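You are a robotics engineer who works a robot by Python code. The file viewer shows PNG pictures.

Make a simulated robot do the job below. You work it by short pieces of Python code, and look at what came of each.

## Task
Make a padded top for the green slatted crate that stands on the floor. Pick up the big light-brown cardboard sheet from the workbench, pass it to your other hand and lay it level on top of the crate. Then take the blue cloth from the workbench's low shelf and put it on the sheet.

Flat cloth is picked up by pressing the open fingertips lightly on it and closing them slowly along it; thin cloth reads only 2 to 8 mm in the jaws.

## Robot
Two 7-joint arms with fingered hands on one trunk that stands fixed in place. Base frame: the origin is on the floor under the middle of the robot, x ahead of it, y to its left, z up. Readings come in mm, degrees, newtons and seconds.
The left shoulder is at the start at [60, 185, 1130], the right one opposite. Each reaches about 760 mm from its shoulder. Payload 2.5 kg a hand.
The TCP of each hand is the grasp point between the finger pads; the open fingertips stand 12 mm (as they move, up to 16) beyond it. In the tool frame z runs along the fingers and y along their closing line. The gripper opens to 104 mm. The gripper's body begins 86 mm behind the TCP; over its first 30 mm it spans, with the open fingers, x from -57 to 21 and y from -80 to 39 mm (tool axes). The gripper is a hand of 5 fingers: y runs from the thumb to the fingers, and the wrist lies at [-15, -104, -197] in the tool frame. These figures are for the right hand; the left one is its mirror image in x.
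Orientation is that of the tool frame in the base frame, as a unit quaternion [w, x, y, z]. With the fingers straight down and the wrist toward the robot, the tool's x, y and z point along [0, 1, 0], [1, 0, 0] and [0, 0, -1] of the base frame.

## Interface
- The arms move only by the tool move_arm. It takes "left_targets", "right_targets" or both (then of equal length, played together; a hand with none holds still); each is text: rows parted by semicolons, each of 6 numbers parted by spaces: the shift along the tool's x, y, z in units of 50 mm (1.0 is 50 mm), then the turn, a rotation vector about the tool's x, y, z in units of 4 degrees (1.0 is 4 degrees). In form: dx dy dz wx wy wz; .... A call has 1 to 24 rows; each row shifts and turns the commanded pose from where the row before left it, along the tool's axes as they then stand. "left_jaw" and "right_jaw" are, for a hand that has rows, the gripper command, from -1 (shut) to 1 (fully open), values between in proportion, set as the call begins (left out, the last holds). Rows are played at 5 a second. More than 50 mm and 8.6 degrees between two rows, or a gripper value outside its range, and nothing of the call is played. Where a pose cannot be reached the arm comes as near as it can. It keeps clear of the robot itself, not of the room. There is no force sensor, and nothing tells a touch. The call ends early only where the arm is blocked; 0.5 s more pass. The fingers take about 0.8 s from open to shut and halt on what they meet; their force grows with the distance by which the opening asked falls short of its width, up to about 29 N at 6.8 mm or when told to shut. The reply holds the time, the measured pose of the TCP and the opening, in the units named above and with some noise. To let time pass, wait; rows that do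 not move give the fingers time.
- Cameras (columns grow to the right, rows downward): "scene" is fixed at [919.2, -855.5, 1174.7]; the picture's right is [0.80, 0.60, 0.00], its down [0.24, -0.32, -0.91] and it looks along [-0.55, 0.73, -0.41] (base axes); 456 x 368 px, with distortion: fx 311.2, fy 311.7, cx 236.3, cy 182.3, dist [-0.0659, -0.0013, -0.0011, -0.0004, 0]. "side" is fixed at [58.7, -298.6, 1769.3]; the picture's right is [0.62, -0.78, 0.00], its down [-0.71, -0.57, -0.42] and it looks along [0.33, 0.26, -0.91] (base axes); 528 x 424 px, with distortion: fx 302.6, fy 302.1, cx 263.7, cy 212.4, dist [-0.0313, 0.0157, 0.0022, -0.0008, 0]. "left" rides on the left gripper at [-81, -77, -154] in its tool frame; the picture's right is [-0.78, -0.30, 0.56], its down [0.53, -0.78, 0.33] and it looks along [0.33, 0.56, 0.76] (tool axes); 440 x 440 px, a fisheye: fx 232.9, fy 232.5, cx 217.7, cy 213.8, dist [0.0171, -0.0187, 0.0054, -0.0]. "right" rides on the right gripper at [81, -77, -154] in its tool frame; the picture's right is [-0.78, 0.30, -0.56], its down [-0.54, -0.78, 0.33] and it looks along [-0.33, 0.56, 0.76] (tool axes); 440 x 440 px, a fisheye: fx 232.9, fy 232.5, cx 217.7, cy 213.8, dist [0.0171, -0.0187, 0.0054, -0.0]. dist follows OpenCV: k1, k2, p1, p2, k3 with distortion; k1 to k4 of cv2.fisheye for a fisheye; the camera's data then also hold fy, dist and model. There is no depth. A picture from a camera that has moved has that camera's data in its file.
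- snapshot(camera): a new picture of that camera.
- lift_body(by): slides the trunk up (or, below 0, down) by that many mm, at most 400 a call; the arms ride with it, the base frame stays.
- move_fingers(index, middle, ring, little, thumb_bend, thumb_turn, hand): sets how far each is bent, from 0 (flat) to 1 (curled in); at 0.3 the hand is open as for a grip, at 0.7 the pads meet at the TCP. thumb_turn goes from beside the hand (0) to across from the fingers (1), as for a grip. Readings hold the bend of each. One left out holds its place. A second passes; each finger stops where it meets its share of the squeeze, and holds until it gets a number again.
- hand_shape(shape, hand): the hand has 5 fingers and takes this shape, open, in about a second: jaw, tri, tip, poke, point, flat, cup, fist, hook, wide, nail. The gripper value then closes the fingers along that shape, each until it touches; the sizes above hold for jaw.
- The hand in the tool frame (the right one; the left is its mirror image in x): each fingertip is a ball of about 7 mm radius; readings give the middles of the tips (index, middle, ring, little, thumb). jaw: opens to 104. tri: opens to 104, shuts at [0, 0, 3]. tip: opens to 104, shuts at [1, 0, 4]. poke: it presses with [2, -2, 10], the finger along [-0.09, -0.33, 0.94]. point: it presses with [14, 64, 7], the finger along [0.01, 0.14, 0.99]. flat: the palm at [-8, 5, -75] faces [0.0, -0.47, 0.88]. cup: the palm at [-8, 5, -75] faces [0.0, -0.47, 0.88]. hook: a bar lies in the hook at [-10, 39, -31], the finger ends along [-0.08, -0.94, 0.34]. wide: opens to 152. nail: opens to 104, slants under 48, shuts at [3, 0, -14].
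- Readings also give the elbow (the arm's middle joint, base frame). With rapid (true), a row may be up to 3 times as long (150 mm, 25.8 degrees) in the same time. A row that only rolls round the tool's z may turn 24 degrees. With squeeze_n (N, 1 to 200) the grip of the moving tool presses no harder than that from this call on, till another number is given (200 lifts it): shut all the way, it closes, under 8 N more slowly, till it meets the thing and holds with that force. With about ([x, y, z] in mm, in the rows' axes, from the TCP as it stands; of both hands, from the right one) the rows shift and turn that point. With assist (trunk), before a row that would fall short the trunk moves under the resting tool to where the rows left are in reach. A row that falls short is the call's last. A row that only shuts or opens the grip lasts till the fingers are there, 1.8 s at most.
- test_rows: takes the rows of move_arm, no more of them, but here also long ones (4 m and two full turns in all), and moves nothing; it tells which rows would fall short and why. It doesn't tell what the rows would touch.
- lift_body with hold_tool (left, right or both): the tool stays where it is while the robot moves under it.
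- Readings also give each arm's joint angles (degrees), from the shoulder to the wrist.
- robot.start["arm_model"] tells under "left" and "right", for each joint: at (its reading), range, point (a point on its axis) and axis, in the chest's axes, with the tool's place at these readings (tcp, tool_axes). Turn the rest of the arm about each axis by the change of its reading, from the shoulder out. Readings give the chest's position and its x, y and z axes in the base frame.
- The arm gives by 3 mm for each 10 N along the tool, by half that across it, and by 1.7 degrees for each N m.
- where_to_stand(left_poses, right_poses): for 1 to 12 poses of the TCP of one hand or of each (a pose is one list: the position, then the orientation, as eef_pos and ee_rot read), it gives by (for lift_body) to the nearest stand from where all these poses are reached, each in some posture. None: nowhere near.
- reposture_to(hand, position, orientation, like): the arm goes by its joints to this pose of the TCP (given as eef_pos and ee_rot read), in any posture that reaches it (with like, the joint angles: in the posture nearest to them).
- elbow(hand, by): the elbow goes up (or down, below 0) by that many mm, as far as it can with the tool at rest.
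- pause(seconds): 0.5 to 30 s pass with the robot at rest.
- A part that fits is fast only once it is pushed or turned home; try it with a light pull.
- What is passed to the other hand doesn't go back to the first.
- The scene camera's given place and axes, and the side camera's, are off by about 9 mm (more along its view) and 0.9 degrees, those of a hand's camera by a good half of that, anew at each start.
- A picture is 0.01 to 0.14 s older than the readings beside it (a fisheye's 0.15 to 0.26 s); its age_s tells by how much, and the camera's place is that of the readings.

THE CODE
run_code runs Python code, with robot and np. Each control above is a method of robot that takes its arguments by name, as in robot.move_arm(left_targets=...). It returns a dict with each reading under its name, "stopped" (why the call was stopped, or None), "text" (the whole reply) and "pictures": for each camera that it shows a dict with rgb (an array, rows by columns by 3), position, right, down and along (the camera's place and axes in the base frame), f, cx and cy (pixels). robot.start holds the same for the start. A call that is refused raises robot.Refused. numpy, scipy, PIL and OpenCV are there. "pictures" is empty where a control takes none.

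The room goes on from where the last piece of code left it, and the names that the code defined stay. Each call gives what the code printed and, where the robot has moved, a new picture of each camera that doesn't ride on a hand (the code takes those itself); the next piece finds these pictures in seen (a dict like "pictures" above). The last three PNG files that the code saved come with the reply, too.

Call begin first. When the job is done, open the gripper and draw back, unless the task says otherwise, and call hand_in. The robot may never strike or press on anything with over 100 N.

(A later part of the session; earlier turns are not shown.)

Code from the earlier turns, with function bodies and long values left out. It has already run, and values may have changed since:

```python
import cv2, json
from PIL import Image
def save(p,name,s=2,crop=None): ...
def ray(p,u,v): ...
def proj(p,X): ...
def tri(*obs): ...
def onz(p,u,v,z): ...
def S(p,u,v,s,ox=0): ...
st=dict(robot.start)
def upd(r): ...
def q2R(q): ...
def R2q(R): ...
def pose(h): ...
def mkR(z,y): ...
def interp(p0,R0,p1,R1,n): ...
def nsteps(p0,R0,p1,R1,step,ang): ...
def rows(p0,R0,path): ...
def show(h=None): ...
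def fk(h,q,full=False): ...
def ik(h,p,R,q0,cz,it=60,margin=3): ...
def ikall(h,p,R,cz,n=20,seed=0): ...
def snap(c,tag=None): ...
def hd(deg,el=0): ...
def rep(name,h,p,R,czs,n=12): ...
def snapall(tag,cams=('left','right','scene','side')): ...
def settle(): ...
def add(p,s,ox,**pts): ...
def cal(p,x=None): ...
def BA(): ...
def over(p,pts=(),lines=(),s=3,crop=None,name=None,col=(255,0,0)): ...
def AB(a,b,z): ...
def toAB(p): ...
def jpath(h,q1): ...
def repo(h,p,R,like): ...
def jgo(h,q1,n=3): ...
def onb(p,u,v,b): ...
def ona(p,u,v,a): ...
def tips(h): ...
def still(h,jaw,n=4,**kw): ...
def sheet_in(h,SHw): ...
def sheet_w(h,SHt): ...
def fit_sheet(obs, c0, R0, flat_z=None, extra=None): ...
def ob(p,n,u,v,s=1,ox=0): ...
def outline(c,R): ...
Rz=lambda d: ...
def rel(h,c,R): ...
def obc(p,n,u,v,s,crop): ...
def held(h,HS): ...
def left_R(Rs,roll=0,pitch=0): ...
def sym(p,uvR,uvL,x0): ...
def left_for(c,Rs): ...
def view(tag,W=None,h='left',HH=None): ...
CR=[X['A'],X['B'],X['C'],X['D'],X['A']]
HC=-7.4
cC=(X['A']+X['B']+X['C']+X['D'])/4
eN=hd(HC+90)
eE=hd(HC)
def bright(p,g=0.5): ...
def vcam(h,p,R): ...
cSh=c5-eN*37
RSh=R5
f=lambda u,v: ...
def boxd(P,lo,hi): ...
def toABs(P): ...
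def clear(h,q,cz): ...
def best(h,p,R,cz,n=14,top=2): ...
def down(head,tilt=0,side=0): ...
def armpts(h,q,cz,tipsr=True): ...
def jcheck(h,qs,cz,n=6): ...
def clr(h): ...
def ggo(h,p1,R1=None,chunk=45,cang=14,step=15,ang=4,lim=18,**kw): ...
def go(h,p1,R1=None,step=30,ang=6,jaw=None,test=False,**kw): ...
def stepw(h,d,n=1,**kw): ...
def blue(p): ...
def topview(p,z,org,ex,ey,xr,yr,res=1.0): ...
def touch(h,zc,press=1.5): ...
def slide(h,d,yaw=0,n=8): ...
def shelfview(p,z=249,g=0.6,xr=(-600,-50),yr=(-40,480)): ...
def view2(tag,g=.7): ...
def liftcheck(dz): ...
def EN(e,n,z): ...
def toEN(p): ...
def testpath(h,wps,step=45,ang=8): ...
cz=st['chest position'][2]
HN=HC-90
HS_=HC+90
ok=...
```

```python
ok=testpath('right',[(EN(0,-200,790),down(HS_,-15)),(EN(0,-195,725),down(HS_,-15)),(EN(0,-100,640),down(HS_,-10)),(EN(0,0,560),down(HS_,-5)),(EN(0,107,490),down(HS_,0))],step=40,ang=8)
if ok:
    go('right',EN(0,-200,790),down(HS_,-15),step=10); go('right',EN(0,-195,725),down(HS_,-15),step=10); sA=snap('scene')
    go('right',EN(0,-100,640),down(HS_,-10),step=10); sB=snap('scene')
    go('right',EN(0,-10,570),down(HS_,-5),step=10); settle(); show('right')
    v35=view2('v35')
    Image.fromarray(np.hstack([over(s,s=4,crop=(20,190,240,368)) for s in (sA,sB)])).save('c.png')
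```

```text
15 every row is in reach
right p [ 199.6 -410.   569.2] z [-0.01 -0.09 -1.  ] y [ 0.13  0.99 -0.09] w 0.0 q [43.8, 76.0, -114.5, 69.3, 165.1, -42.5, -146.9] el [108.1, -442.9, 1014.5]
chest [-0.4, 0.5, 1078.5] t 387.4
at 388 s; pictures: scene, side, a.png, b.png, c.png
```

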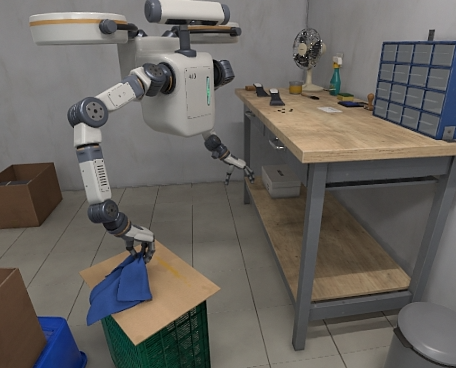

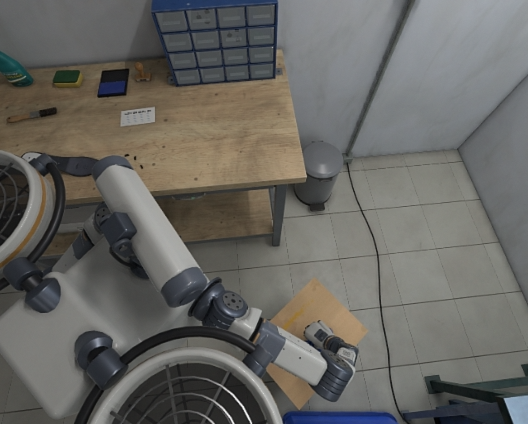

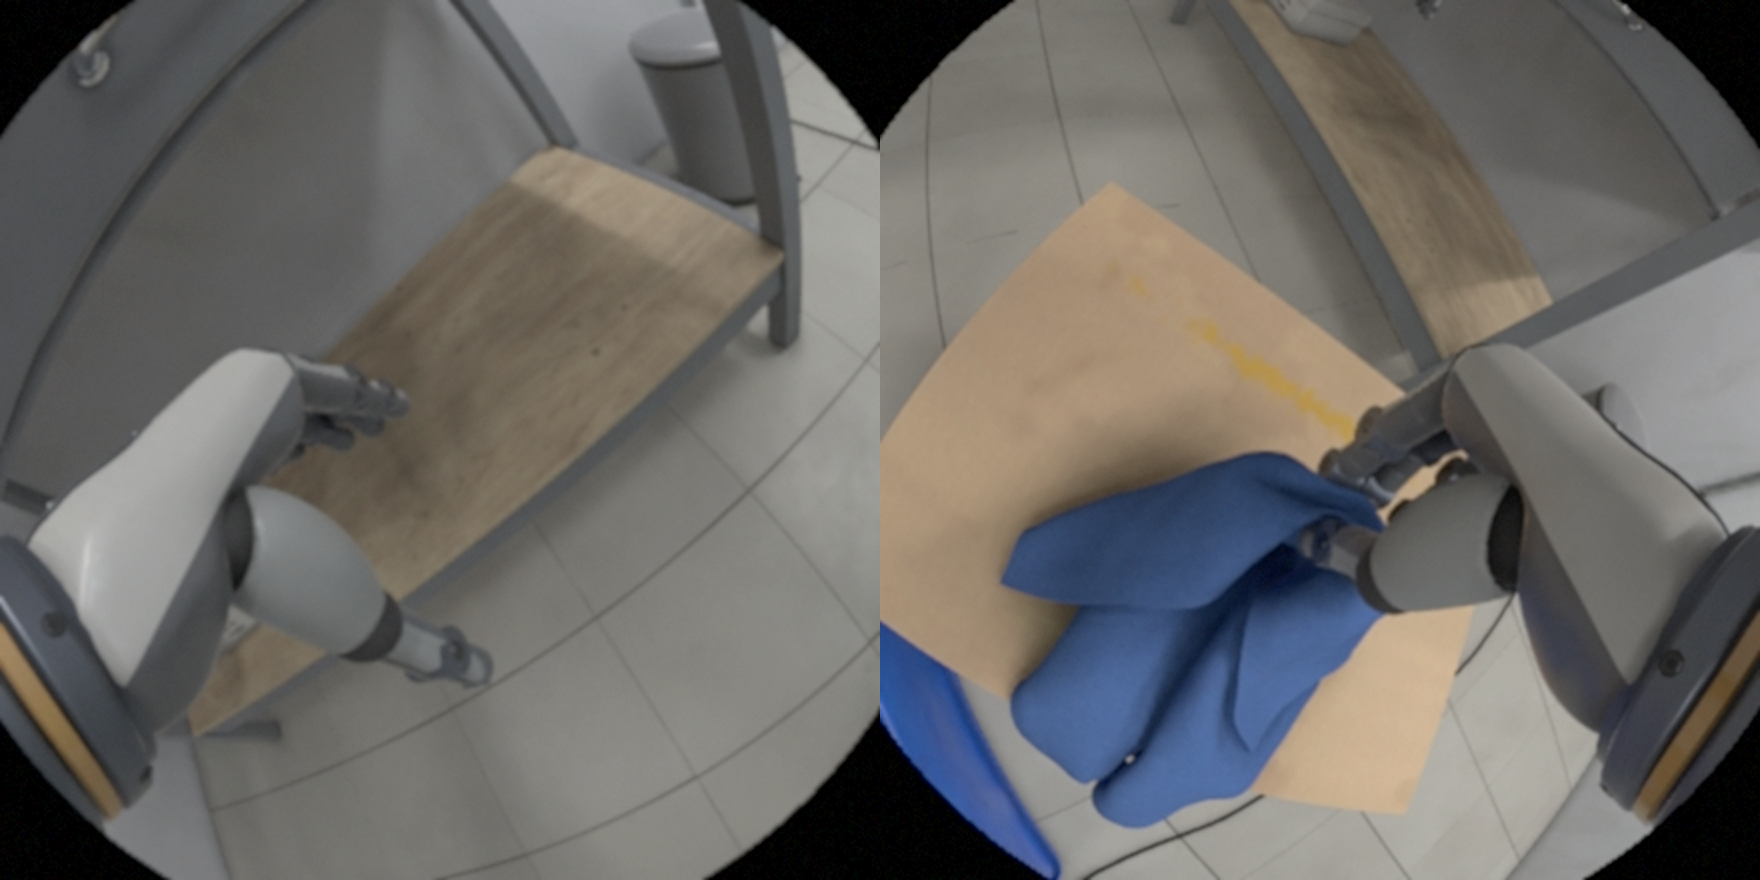

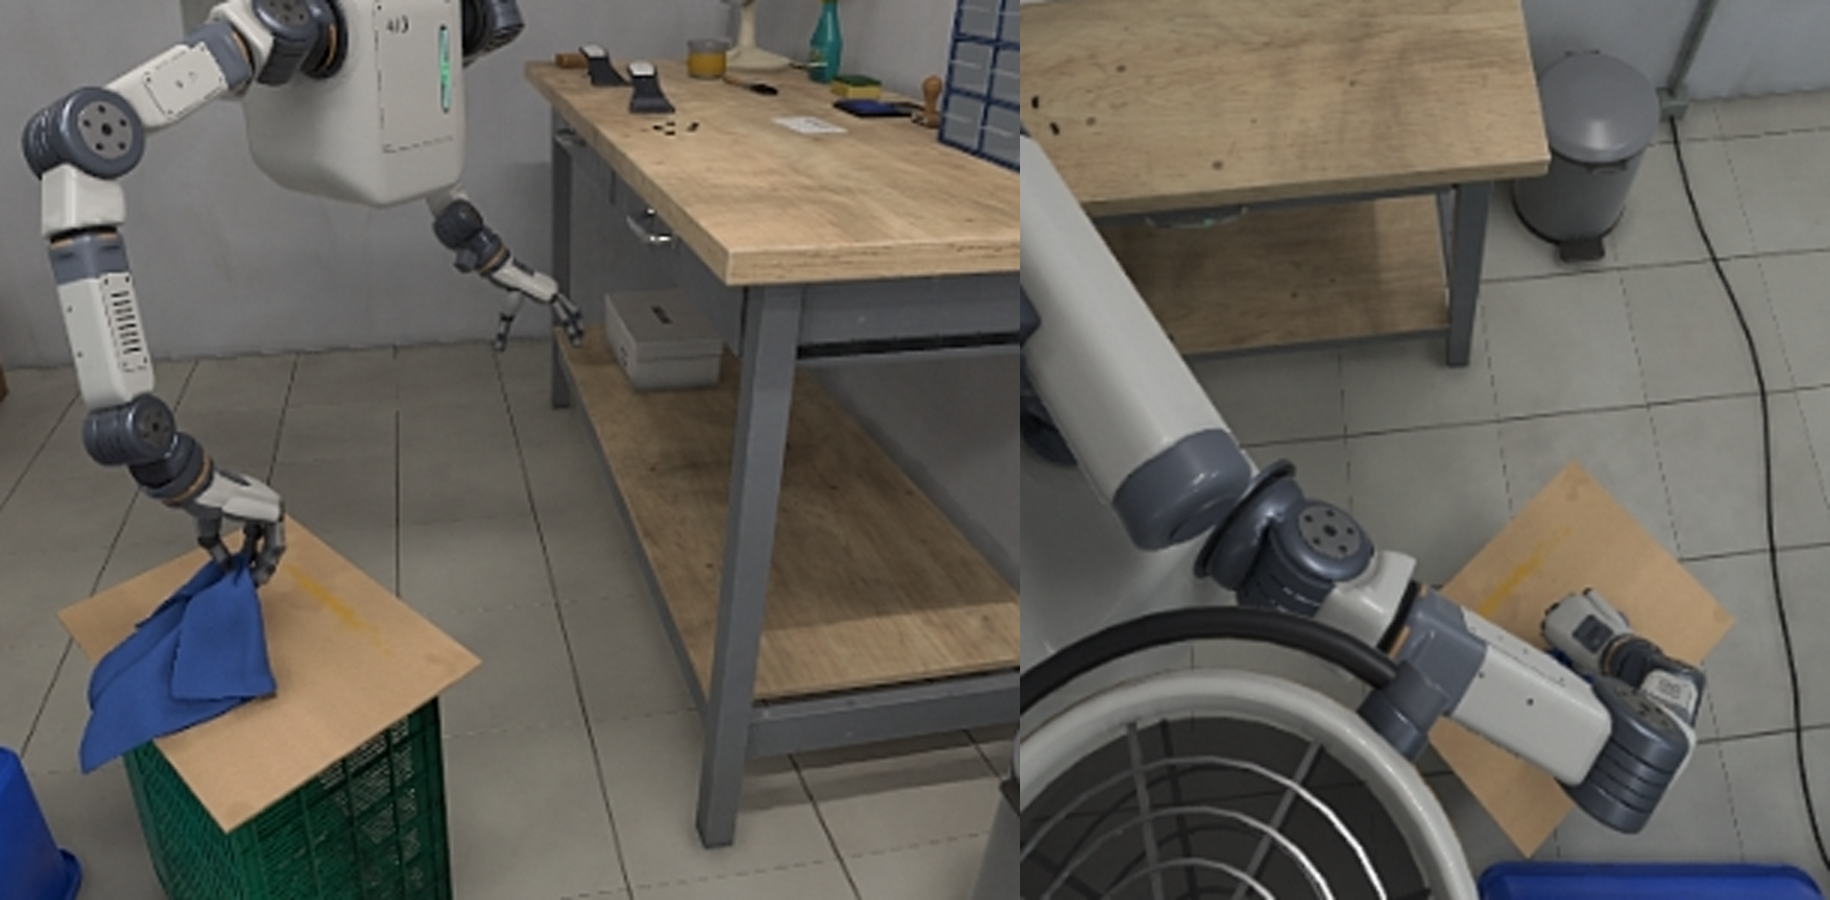

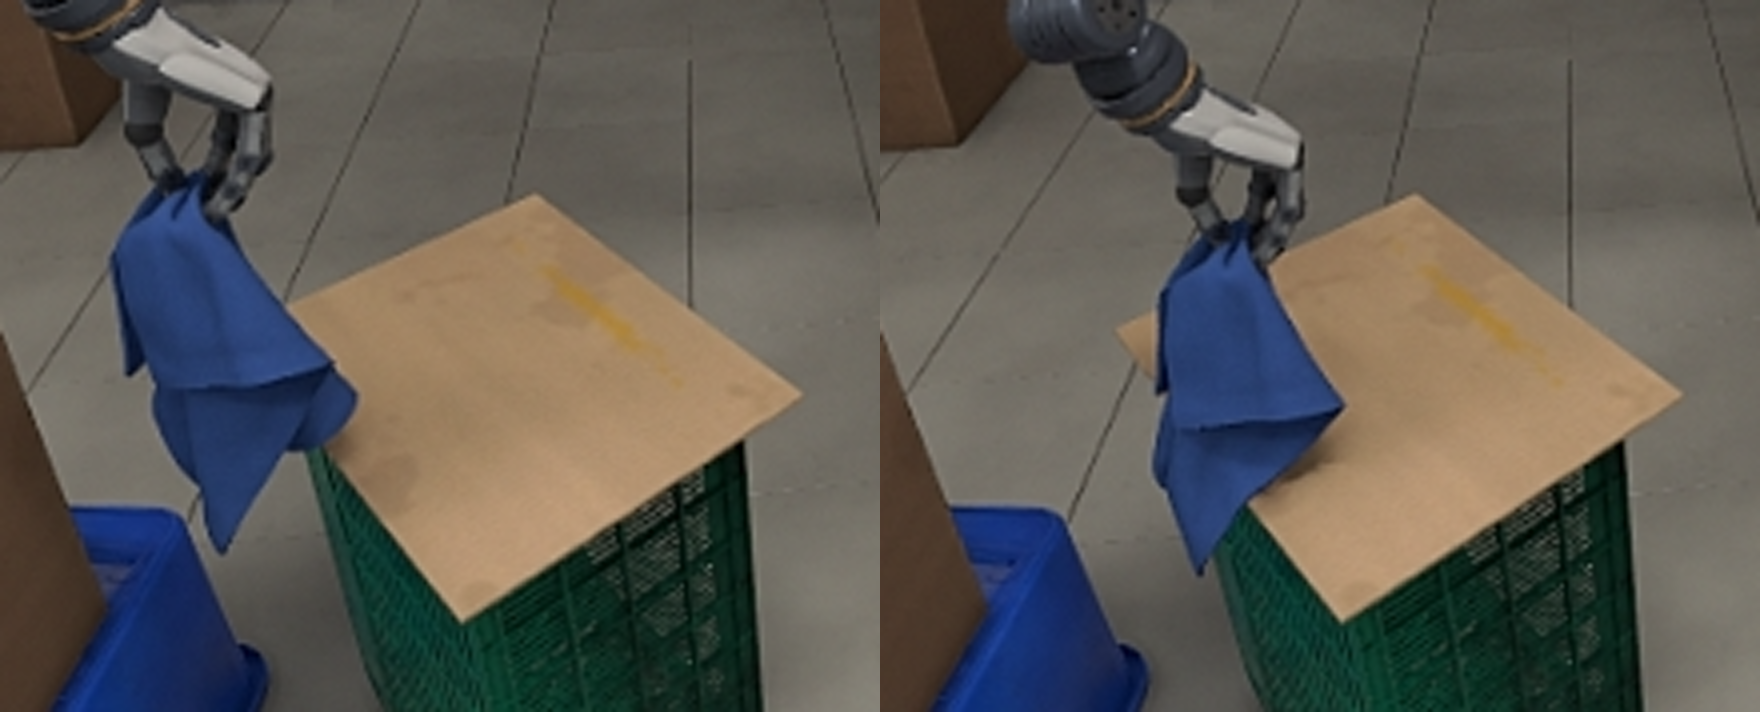

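```python
ok=testpath('right',[(EN(0,60,520),down(HS_,0)),(EN(0,115,497),down(HS_,0))],step=25,ang=8)
if ok:
    go('right',EN(0,60,520),down(HS_,0),step=8); go('right',EN(0,115,497),down(HS_,0),step=8); settle(); show('right')
def sheetview(p,z=477,g=0.8,xr=(-280,280),yr=(-250,250),res=0.75):
    im,xs,ys=topview(bright(p,g),z,cC*[1,1,0],eE,eN,xr,yr,res); im=im.copy()
    for a in range(-250,251,50):
        u=int((a-xr[0])/res); cv2.putText(im,str(a),(u-10,12),0,.4,(255,255,255),1)
        v=int((yr[1]-a)/res); cv2.putText(im,str(a),(2,v+4),0,.4,(255,255,255),1)
        for b in range(-250,251,50):
            cv2.drawMarker(im,(u,int((yr[1]-b)/res)),(255,255,0),cv2.MARKER_CROSS,7 if a or b else 15,1)
    for L,c in ((outline(cSh,RSh),(255,0,0)),(CR,(0,255,0))):
        P=np.array([toEN(w)[:2] for w in L]); cv2.polylines(im,[np.round(np.stack([(P[:,0]-xr[0])/res,(yr[1]-P[:,1])/res],1)).astype(np.int32)],False,c,1)
    return im
def view3(tag,cams=('scene','right')):
    v=snapall(tag)
    Image.fromarray(np.hstack([sheetview(v[c]) for c in cams])).save('a.png')
    a=over(bright(v['scene'],.8),s=5,crop=(50,192,250,368)); b=over(bright(v[cams[-1]],.8),s=2)
    Image.fromarray(np.hstack([a,b[:880] if b.shape[0]>=880 else np.vstack([b,np.zeros((880-b.shape[0],b.shape[1],3),np.uint8)])])).save('b.png'); return v
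v36=view3('v36')
```

```text
7 every row is in reach
right p [ 215.  -284.9  497.1] z [-0.  0. -1.] y [ 0.13  0.99 -0.  ] w 0.0 q [14.5, 58.6, -77.1, 66.8, 143.0, -35.0, -132.3] el [102.9, -404.4, 929.1]
chest [-0.3, -0.5, 1079.7] t 395.4
at 396 s; pictures: scene, side, a.png, b.png
```

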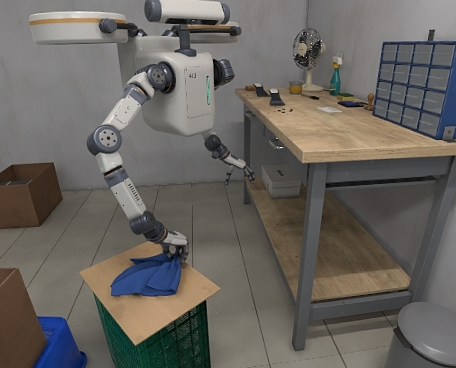

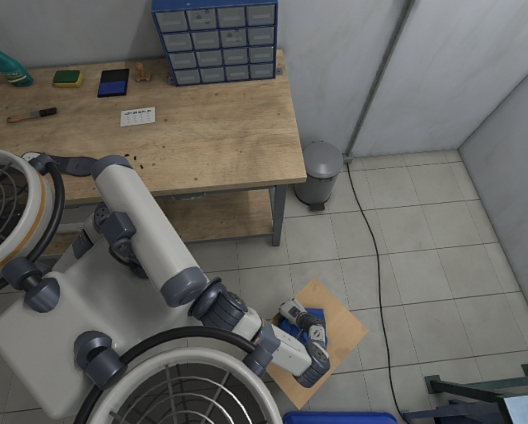

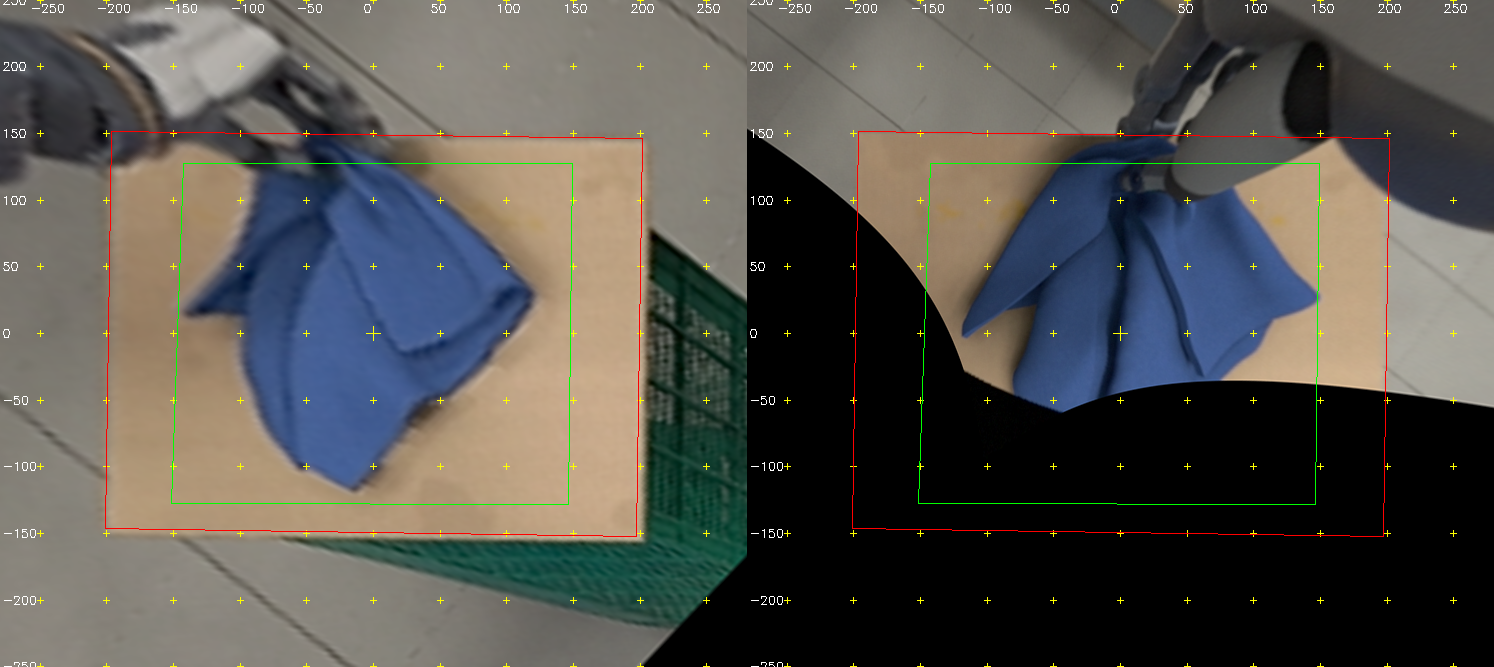

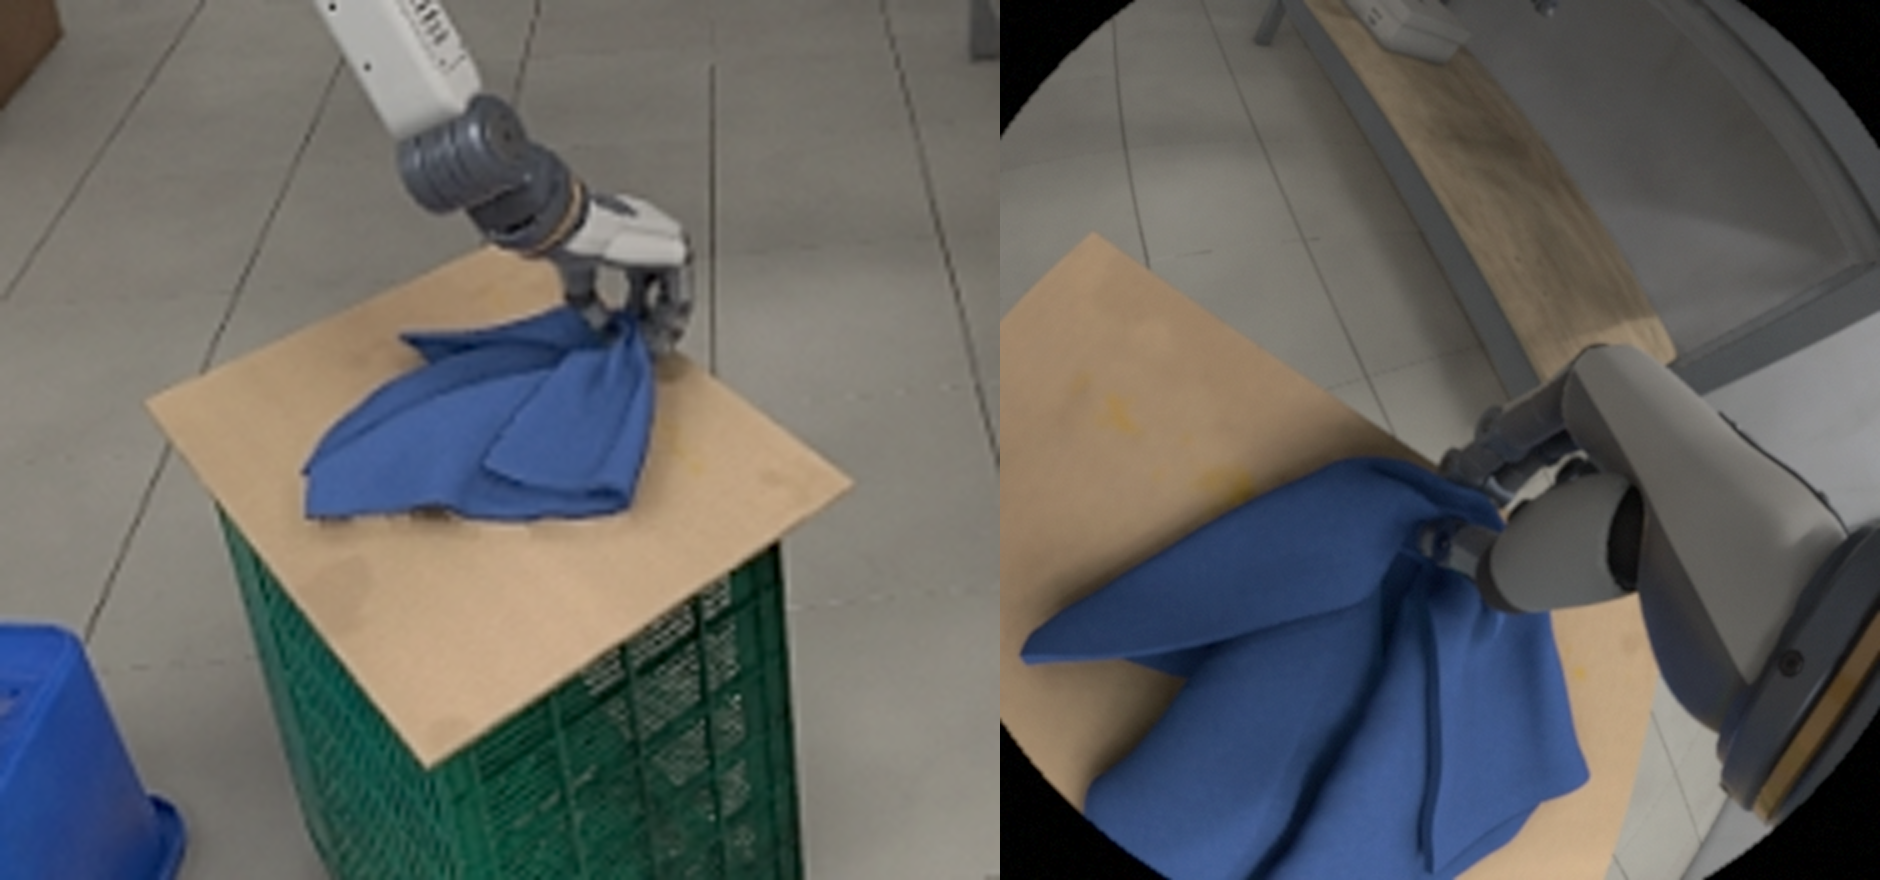

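```python
still('right',-0.6,3); still('right',-0.1,3); stepw('right',[0,0,50],6); still('right',1,4); print(st['right_width'])
sA=snap('right')
tgt=EN(90,-50,680); Rv=down(60,-10)
print(proj(vcam('right',tgt,Rv),outline(cSh,RSh)[:4]).round())
if testpath('right',[(tgt,Rv)],step=25): go('right',tgt,Rv,step=20,ang=4)
settle(); show('right'); v37=view3('v37')
```

```text
103.7
[[ 23. 114.]
 [-25. 290.]
 [209. 322.]
 [221. 166.]]
10 every row is in reach
right p [ 281.7 -461.5  681.3] z [-0.08 -0.15 -0.99] y [ 0.49  0.86 -0.17] w 103.7 q [25.4, 89.4, -68.1, 77.7, 137.4, -47.2, -101.4] el [75.0, -456.8, 1063.4]
chest [-0.3, -0.5, 1079.7] t 408.0
at 408 s; pictures: scene, side, a.png, b.png
```

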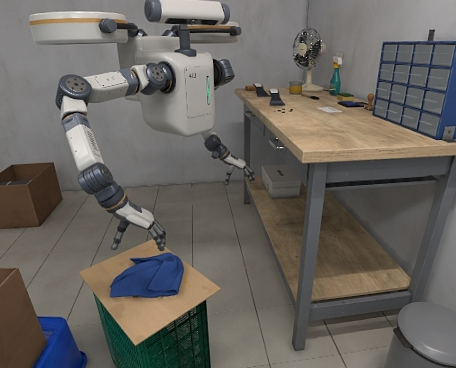

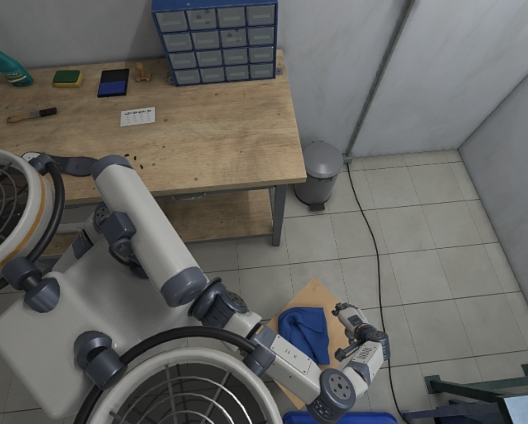

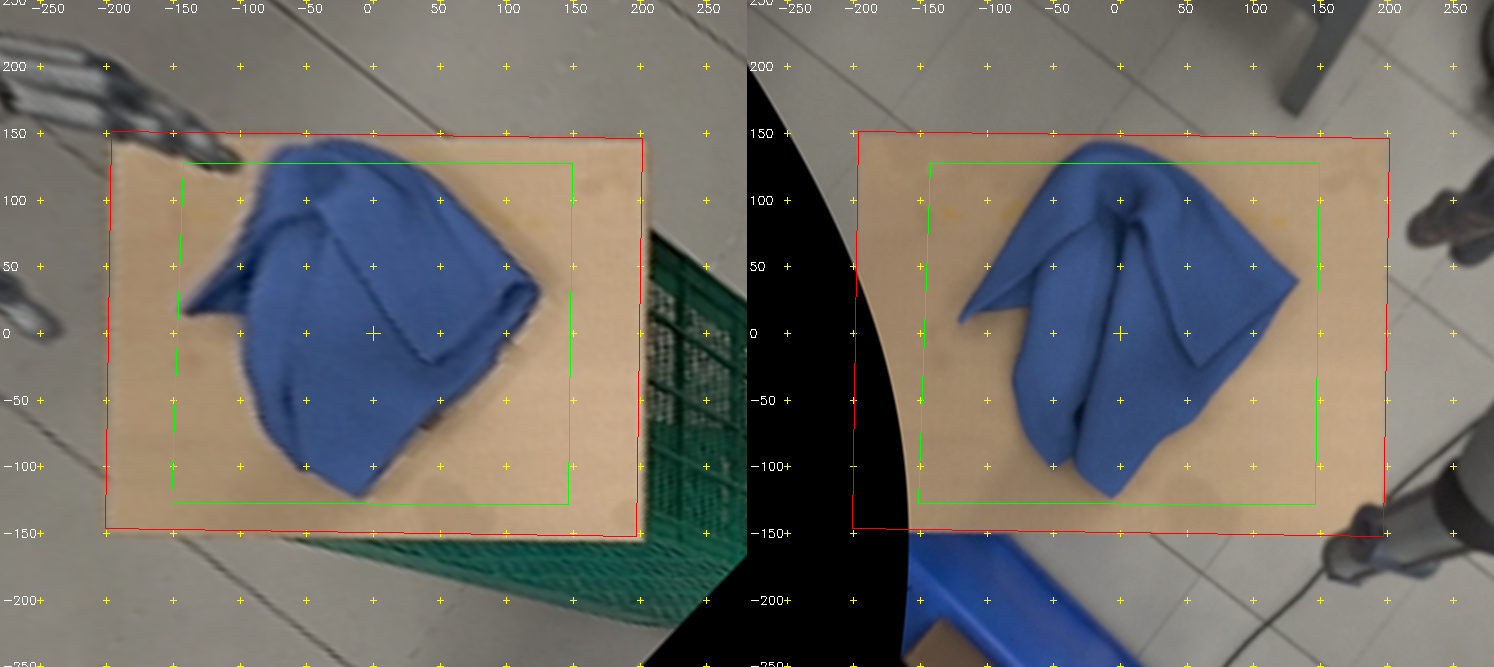

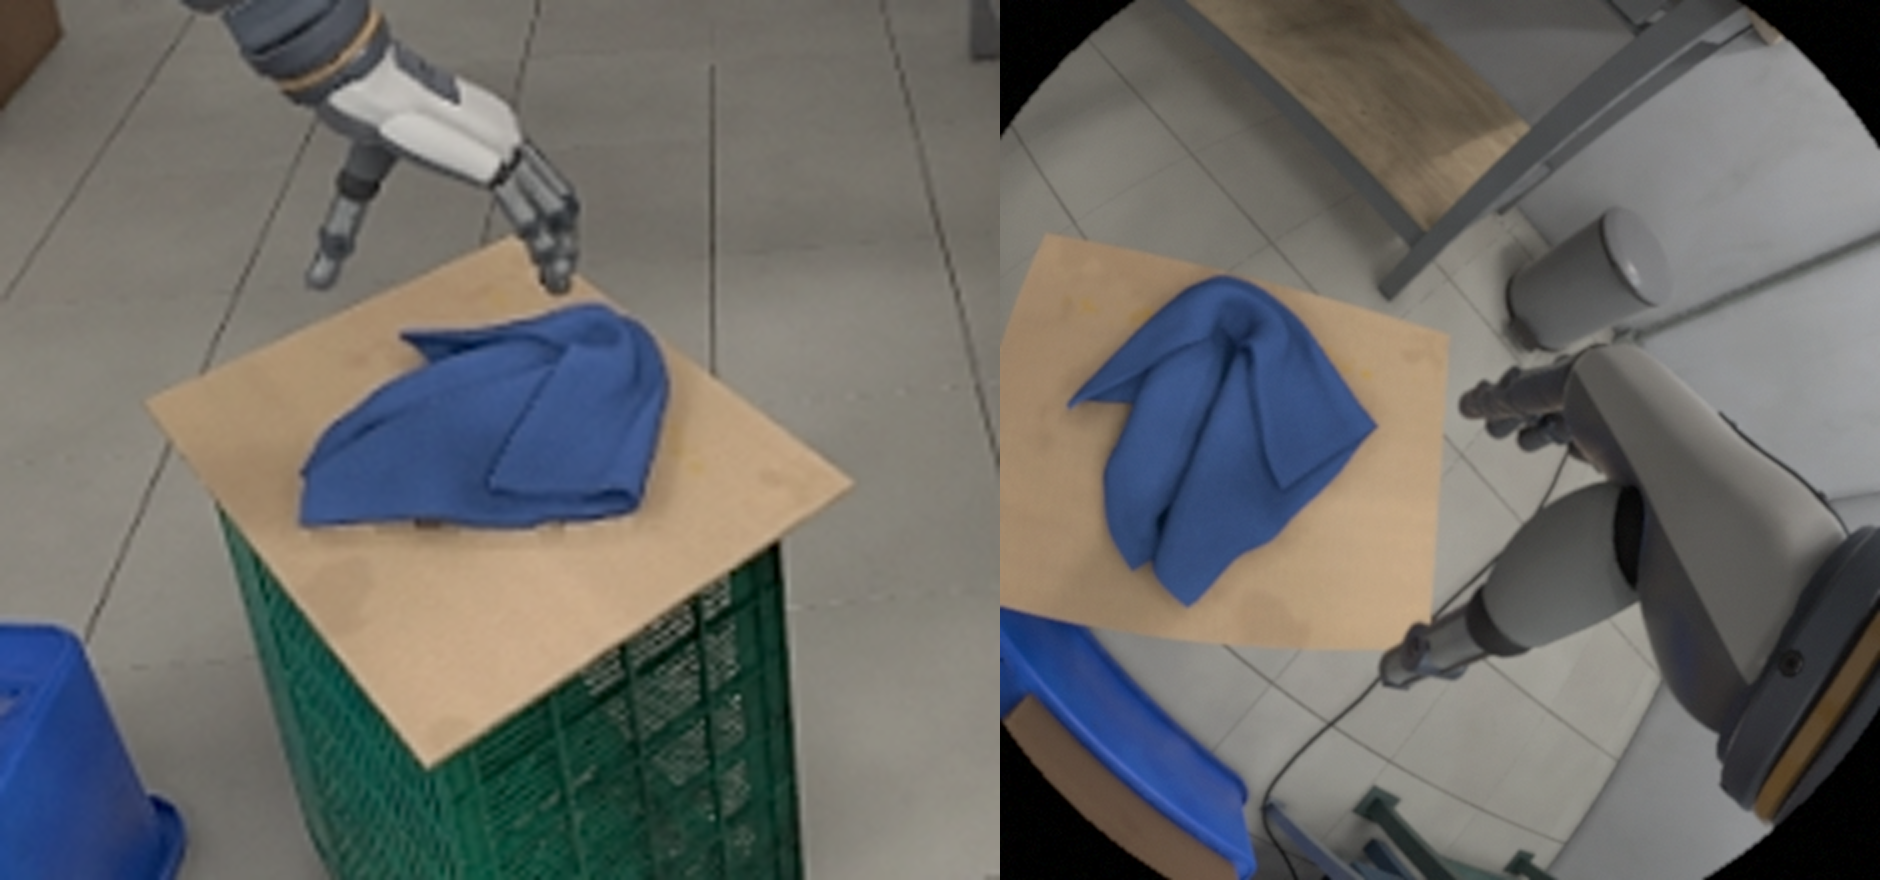

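```python
def tri2(v,sp,rp,cam='right'):
    P,e=tri((cal(v['scene']),*obc(None,0,*sp,5,(50,192))[2:]),S(cal(v[cam]),*rp,2,1000)); return toEN(P),e
for n,sp,rp in (('c3',(301,525),(1188,605)),('c4',(301,474),(1135,570)),('c1',(488,490),(1285,488)),('c2',(401,333),(1068,407)),('fold',(640,497),(1377,425)),('shNE',(853,482),(1450,335))): print(n,tri2(v37,sp,rp))
over(bright(v37['right'],.6),s=6,crop=(20,125,205,315),name='a.png')
r=upd(robot.lift_body(by=-70)); show('right')
print(testpath('right',[(EN(-10,-105,540),down(HC+10)),(EN(-10,-105,490),down(HC+10)),(EN(145,-125,520),down(HC+35))],step=30))
```

```text
c3 (array([  -6.8, -123.1,  479.7]), [1.3, 1.3])
c4 (array([ -48.6, -102.7,  480.7]), [1.7, 1.7])
c1 (array([ 57.9, -27.4, 489.7]), [2.2, 2.2])
c2 (array([-113.6,    4. ,  499.4]), [0.3, 0.3])
fold (array([128.6,  35.8, 488.9]), [1.3, 1.3])
shNE (array([201.5, 145.9, 475.6]), [0.6, 0.6])
right p [ 282.1 -461.   612.4] z [-0.08 -0.15 -0.99] y [ 0.49  0.85 -0.17] w 103.7 q [29.0, 89.7, -71.8, 77.9, 137.6, -47.2, -101.5] el [73.7, -455.4, 996.5]
chest [0.1, -0.4, 1010.6] t 411.8
16 right hand would fall short: row 16 (row 16: the arm is stretched; short by 17.0 mm and 3.0 degrees; the last pose is in reach with the trunk moved by -150.0 mm; with assist the robot looks for a place from which the rows are in reach)
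False
at 412 s; pictures: scene, side, a.png
```

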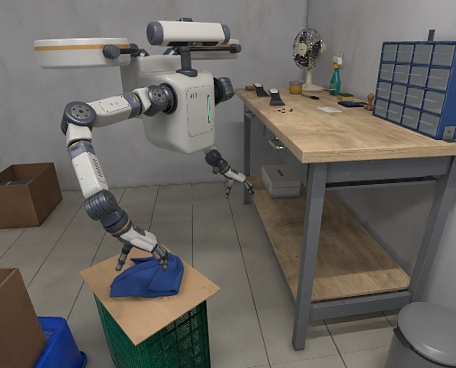

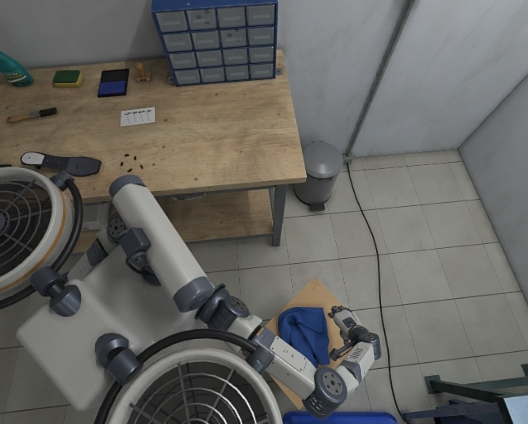

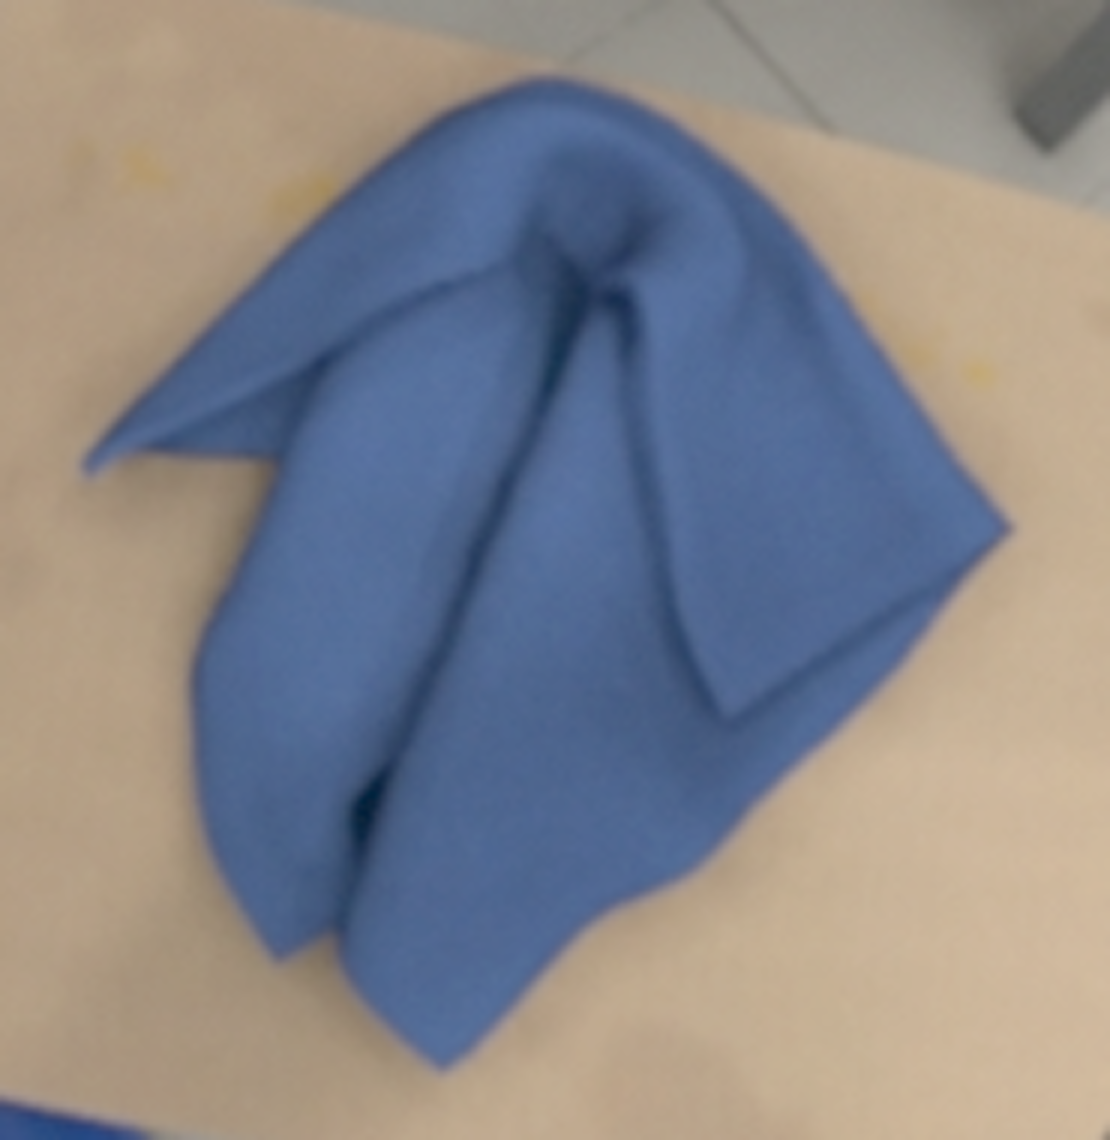

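```python
r=upd(robot.lift_body(by=-110,hold_tool='right')); print(r['stopped'],clr('left'),clr('right'))
Rg=down(HC+12)
ok=testpath('right',[(EN(0,-93,540),Rg),(EN(0,-93,487),Rg),(EN(145,-120,520),down(HC+35)),(EN(145,-120,490),down(HC+35))],step=30)
if ok:
    go('right',EN(0,-93,540),Rg,step=15,ang=5,jaw=-0.15); go('right',EN(0,-93,510),Rg,step=8); settle()
    print(st['right_width'],[toEN(t) for t in tips('right')]); show('right')
    v38=view3('v38')
```

```text
None {'chest': 48, 'bench': 165, 'sheet': 320} {'chest': 109, 'bench': 453, 'sheet': 130}
17 right hand would fall short: row 16, 17 (row 16: joint 1, 3 at its end (1 is at the shoulder); short by 14.0 mm and 2.0 degrees; another posture of the arm reaches the last pose; with assist the robot looks for a place from which the rows are in reach)
at 416 s; pictures: scene, side
```

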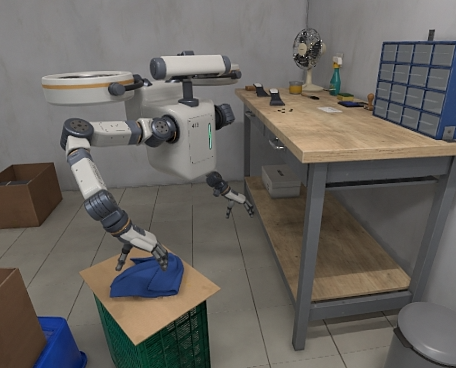

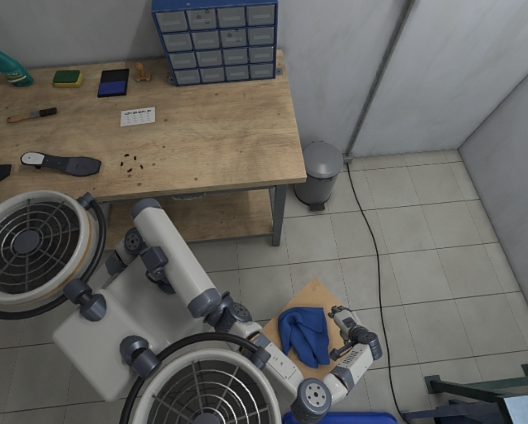

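```python
show('right'); cz=st['chest position'][2]
seed=[-10,45,-20,85,90,-55,-60]
for nm,e_,n_,hh in (('c3',0,-93,5),('c3e',145,-120,25),('c4',-45,-95,-7),('c4e',-150,-120,-25),('c4e',-150,-120,10),('c1',58,-27,20),('c1e',150,125,40),('c2',-113,4,-7),('c2e',-150,120,-20),('c2e',-150,120,30)):
    out=[]
    for sd_ in (seed,[-10,45,-20,85,-90,55,120]):
        q,e=ik('right',EN(e_,n_,490),down(hh),sd_,cz,margin=8); out.append((q.round().astype(int).tolist(),round(e,3),clear('right',q,cz)['chest']))
    print(nm,hh,out)
```

```text
right p [ 281.9 -461.   612.6] z [-0.08 -0.15 -0.99] y [ 0.49  0.85 -0.17] w 103.7 q [33.8, 103.9, -64.1, 89.9, 134.6, -57.3, -91.0] el [41.2, -450.0, 948.4]
chest [-0.3, 0.2, 902.0] t 416.1
c3 5 [([-57, 38, 46, 93, 94, -46, -57], np.float64(0.0), 83), ([-57, 38, 46, 93, -86, 46, 123], np.float64(0.0), 83)]
c3e 25 [([-8, 66, 0, 51, 116, -57, -83], np.float64(0.0), 103), ([-8, 66, 0, 51, -64, 57, 97], np.float64(0.0), 103)]
c4 -7 [([-55, 22, 54, 99, 82, -51, -50], np.float64(0.0), 65), ([-55, 22, 54, 99, -98, 51, 130], np.float64(0.0), 65)]
c4e -25 [([-55, 5, 69, 98, 81, -55, -53], np.float64(0.0), 43), ([-55, 5, 69, 98, -99, 55, 127], np.float64(0.0), 43)]
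c4e 10 [([-56, 20, 66, 82, 98, -72, -89], np.float64(0.0), 62), ([-56, 20, 66, 82, -82, 72, 91], np.float64(0.0), 62)]
c1 20 [([-57, 54, 33, 97, 99, -38, -56], np.float64(0.0), 97), ([-57, 54, 33, 97, -81, 38, 124], np.float64(0.0), 97)]
c1e 40 [([-13, 60, -9, 101, 79, -43, -38], np.float64(0.0), 99), ([-12, 60, -9, 101, -101, 43, 142], np.float64(0.0), 99)]
c2 -7 [([-57, -6, 57, 119, 74, -57, -57], np.float64(0.001), 23), ([-57, -6, 58, 119, -106, 57, 123], np.float64(0.001), 23)]
c2e -20 [([-58, -15, 43, 136, 44, -62, -27], np.float64(0.317), -6), ([-58, -15, 43, 136, -136, 62, 153], np.float64(0.316), -6)]
c2e 30 [([-58, -15, 52, 127, 75, -77, -90], np.float64(0.035), -4), ([-58, -15, 52, 127, -105, 77, 90], np.float64(0.035), -4)]
at 416 s; pictures: none, as the robot has not moved
```

```python
qn,e=ik('right',EN(110,-70,620),down(30),[-12,58,0,85,100,-50,-60],cz); print(qn.round(),e)
jcheck('right',[st['right_joint angles'],qn],cz,5)
```

```text
[-51.  63.  54.  89. 104. -68. -58.] 5.6644390040608456e-05
[17, 96, -41, 90, 129, -59, -84] [ 328. -415.  609.] el [  70. -455.  920.] {'chest': 110, 'bench': 401, 'sheet': 129}
[0, 88, -17, 90, 122, -62, -78] [ 355. -381.  605.] el [  79. -455.  885.] {'chest': 110, 'bench': 363, 'sheet': 128}
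[-17, 79, 7, 90, 116, -64, -71] [ 362. -377.  604.] el [  65. -451.  851.] {'chest': 109, 'bench': 359, 'sheet': 131}
[-34, 71, 30, 90, 110, -66, -65] [ 347. -413.  607.] el [  31. -444.  828.] {'chest': 107, 'bench': 399, 'sheet': 134}
[-51, 63, 54, 89, 104, -68, -58] [ 300. -483.  620.] el [ -17. -433.  825.] {'chest': 104, 'bench': 461, 'sheet': 146}
at 416 s; pictures: none, as the robot has not moved
```

```python
ok=jgo('right',qn,3); show('right')
ok=testpath('right',[(EN(0,-93,540),Rg),(EN(0,-93,487),Rg),(EN(145,-120,520),down(HC+30)),(EN(145,-120,490),down(HC+30))],step=30)
if ok:
    go('right',EN(0,-93,540),Rg,step=15,ang=5,jaw=-0.15); go('right',EN(0,-93,510),Rg,step=8); settle()
    print(st['right_width'],[toEN(t) for t in tips('right')]); show('right')
    v38=view3('v38')
```

```text
0.3333333333333333 [  6.  90. -25.  90. 124. -61. -80.] [25.2, 89.9, -43.9, 89.7, 123.5, -61.3, -79.5]
0.6666666666666666 [-23.  77.  15.  90. 114. -64. -69.] [-21.1, 74.6, 15.2, 89.8, 111.8, -66.3, -68.4]
1.0 [-51.  63.  54.  89. 104. -68. -58.] [-46.8, 61.5, 52.9, 89.5, 101.7, -70.5, -57.7]
right p [ 300.7 -482.3  619.7] z [ 0.  0. -1.] y [0.86 0.5  0.  ] w 103.7 q [-46.8, 61.5, 52.9, 89.5, 101.7, -70.5, -57.7] el [-14.3, -429.8, 817.7]
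chest [-0.6, 0.5, 900.8] t 423.9
14 every row is in reach
44.0 [array([ 26.1, -80.2, 506.8]), array([ 29.9, -97. , 507.1]), array([  33.8, -113.6,  510.5]), array([  39.1, -126.1,  523. ]), array([-30.3, -99. , 508.2])]
right p [ 187.6 -490.4  510.8] z [-0. -0. -1.] y [ 1.    0.08 -0.  ] w 44.0 q [-47.8, 29.7, 54.9, 96.7, 82.1, -60.5, -54.0] el [-103.2, -332.9, 744.9]
chest [0.0, -0.2, 902.2] t 428.1
at 428 s; pictures: scene, side, a.png, b.png
```

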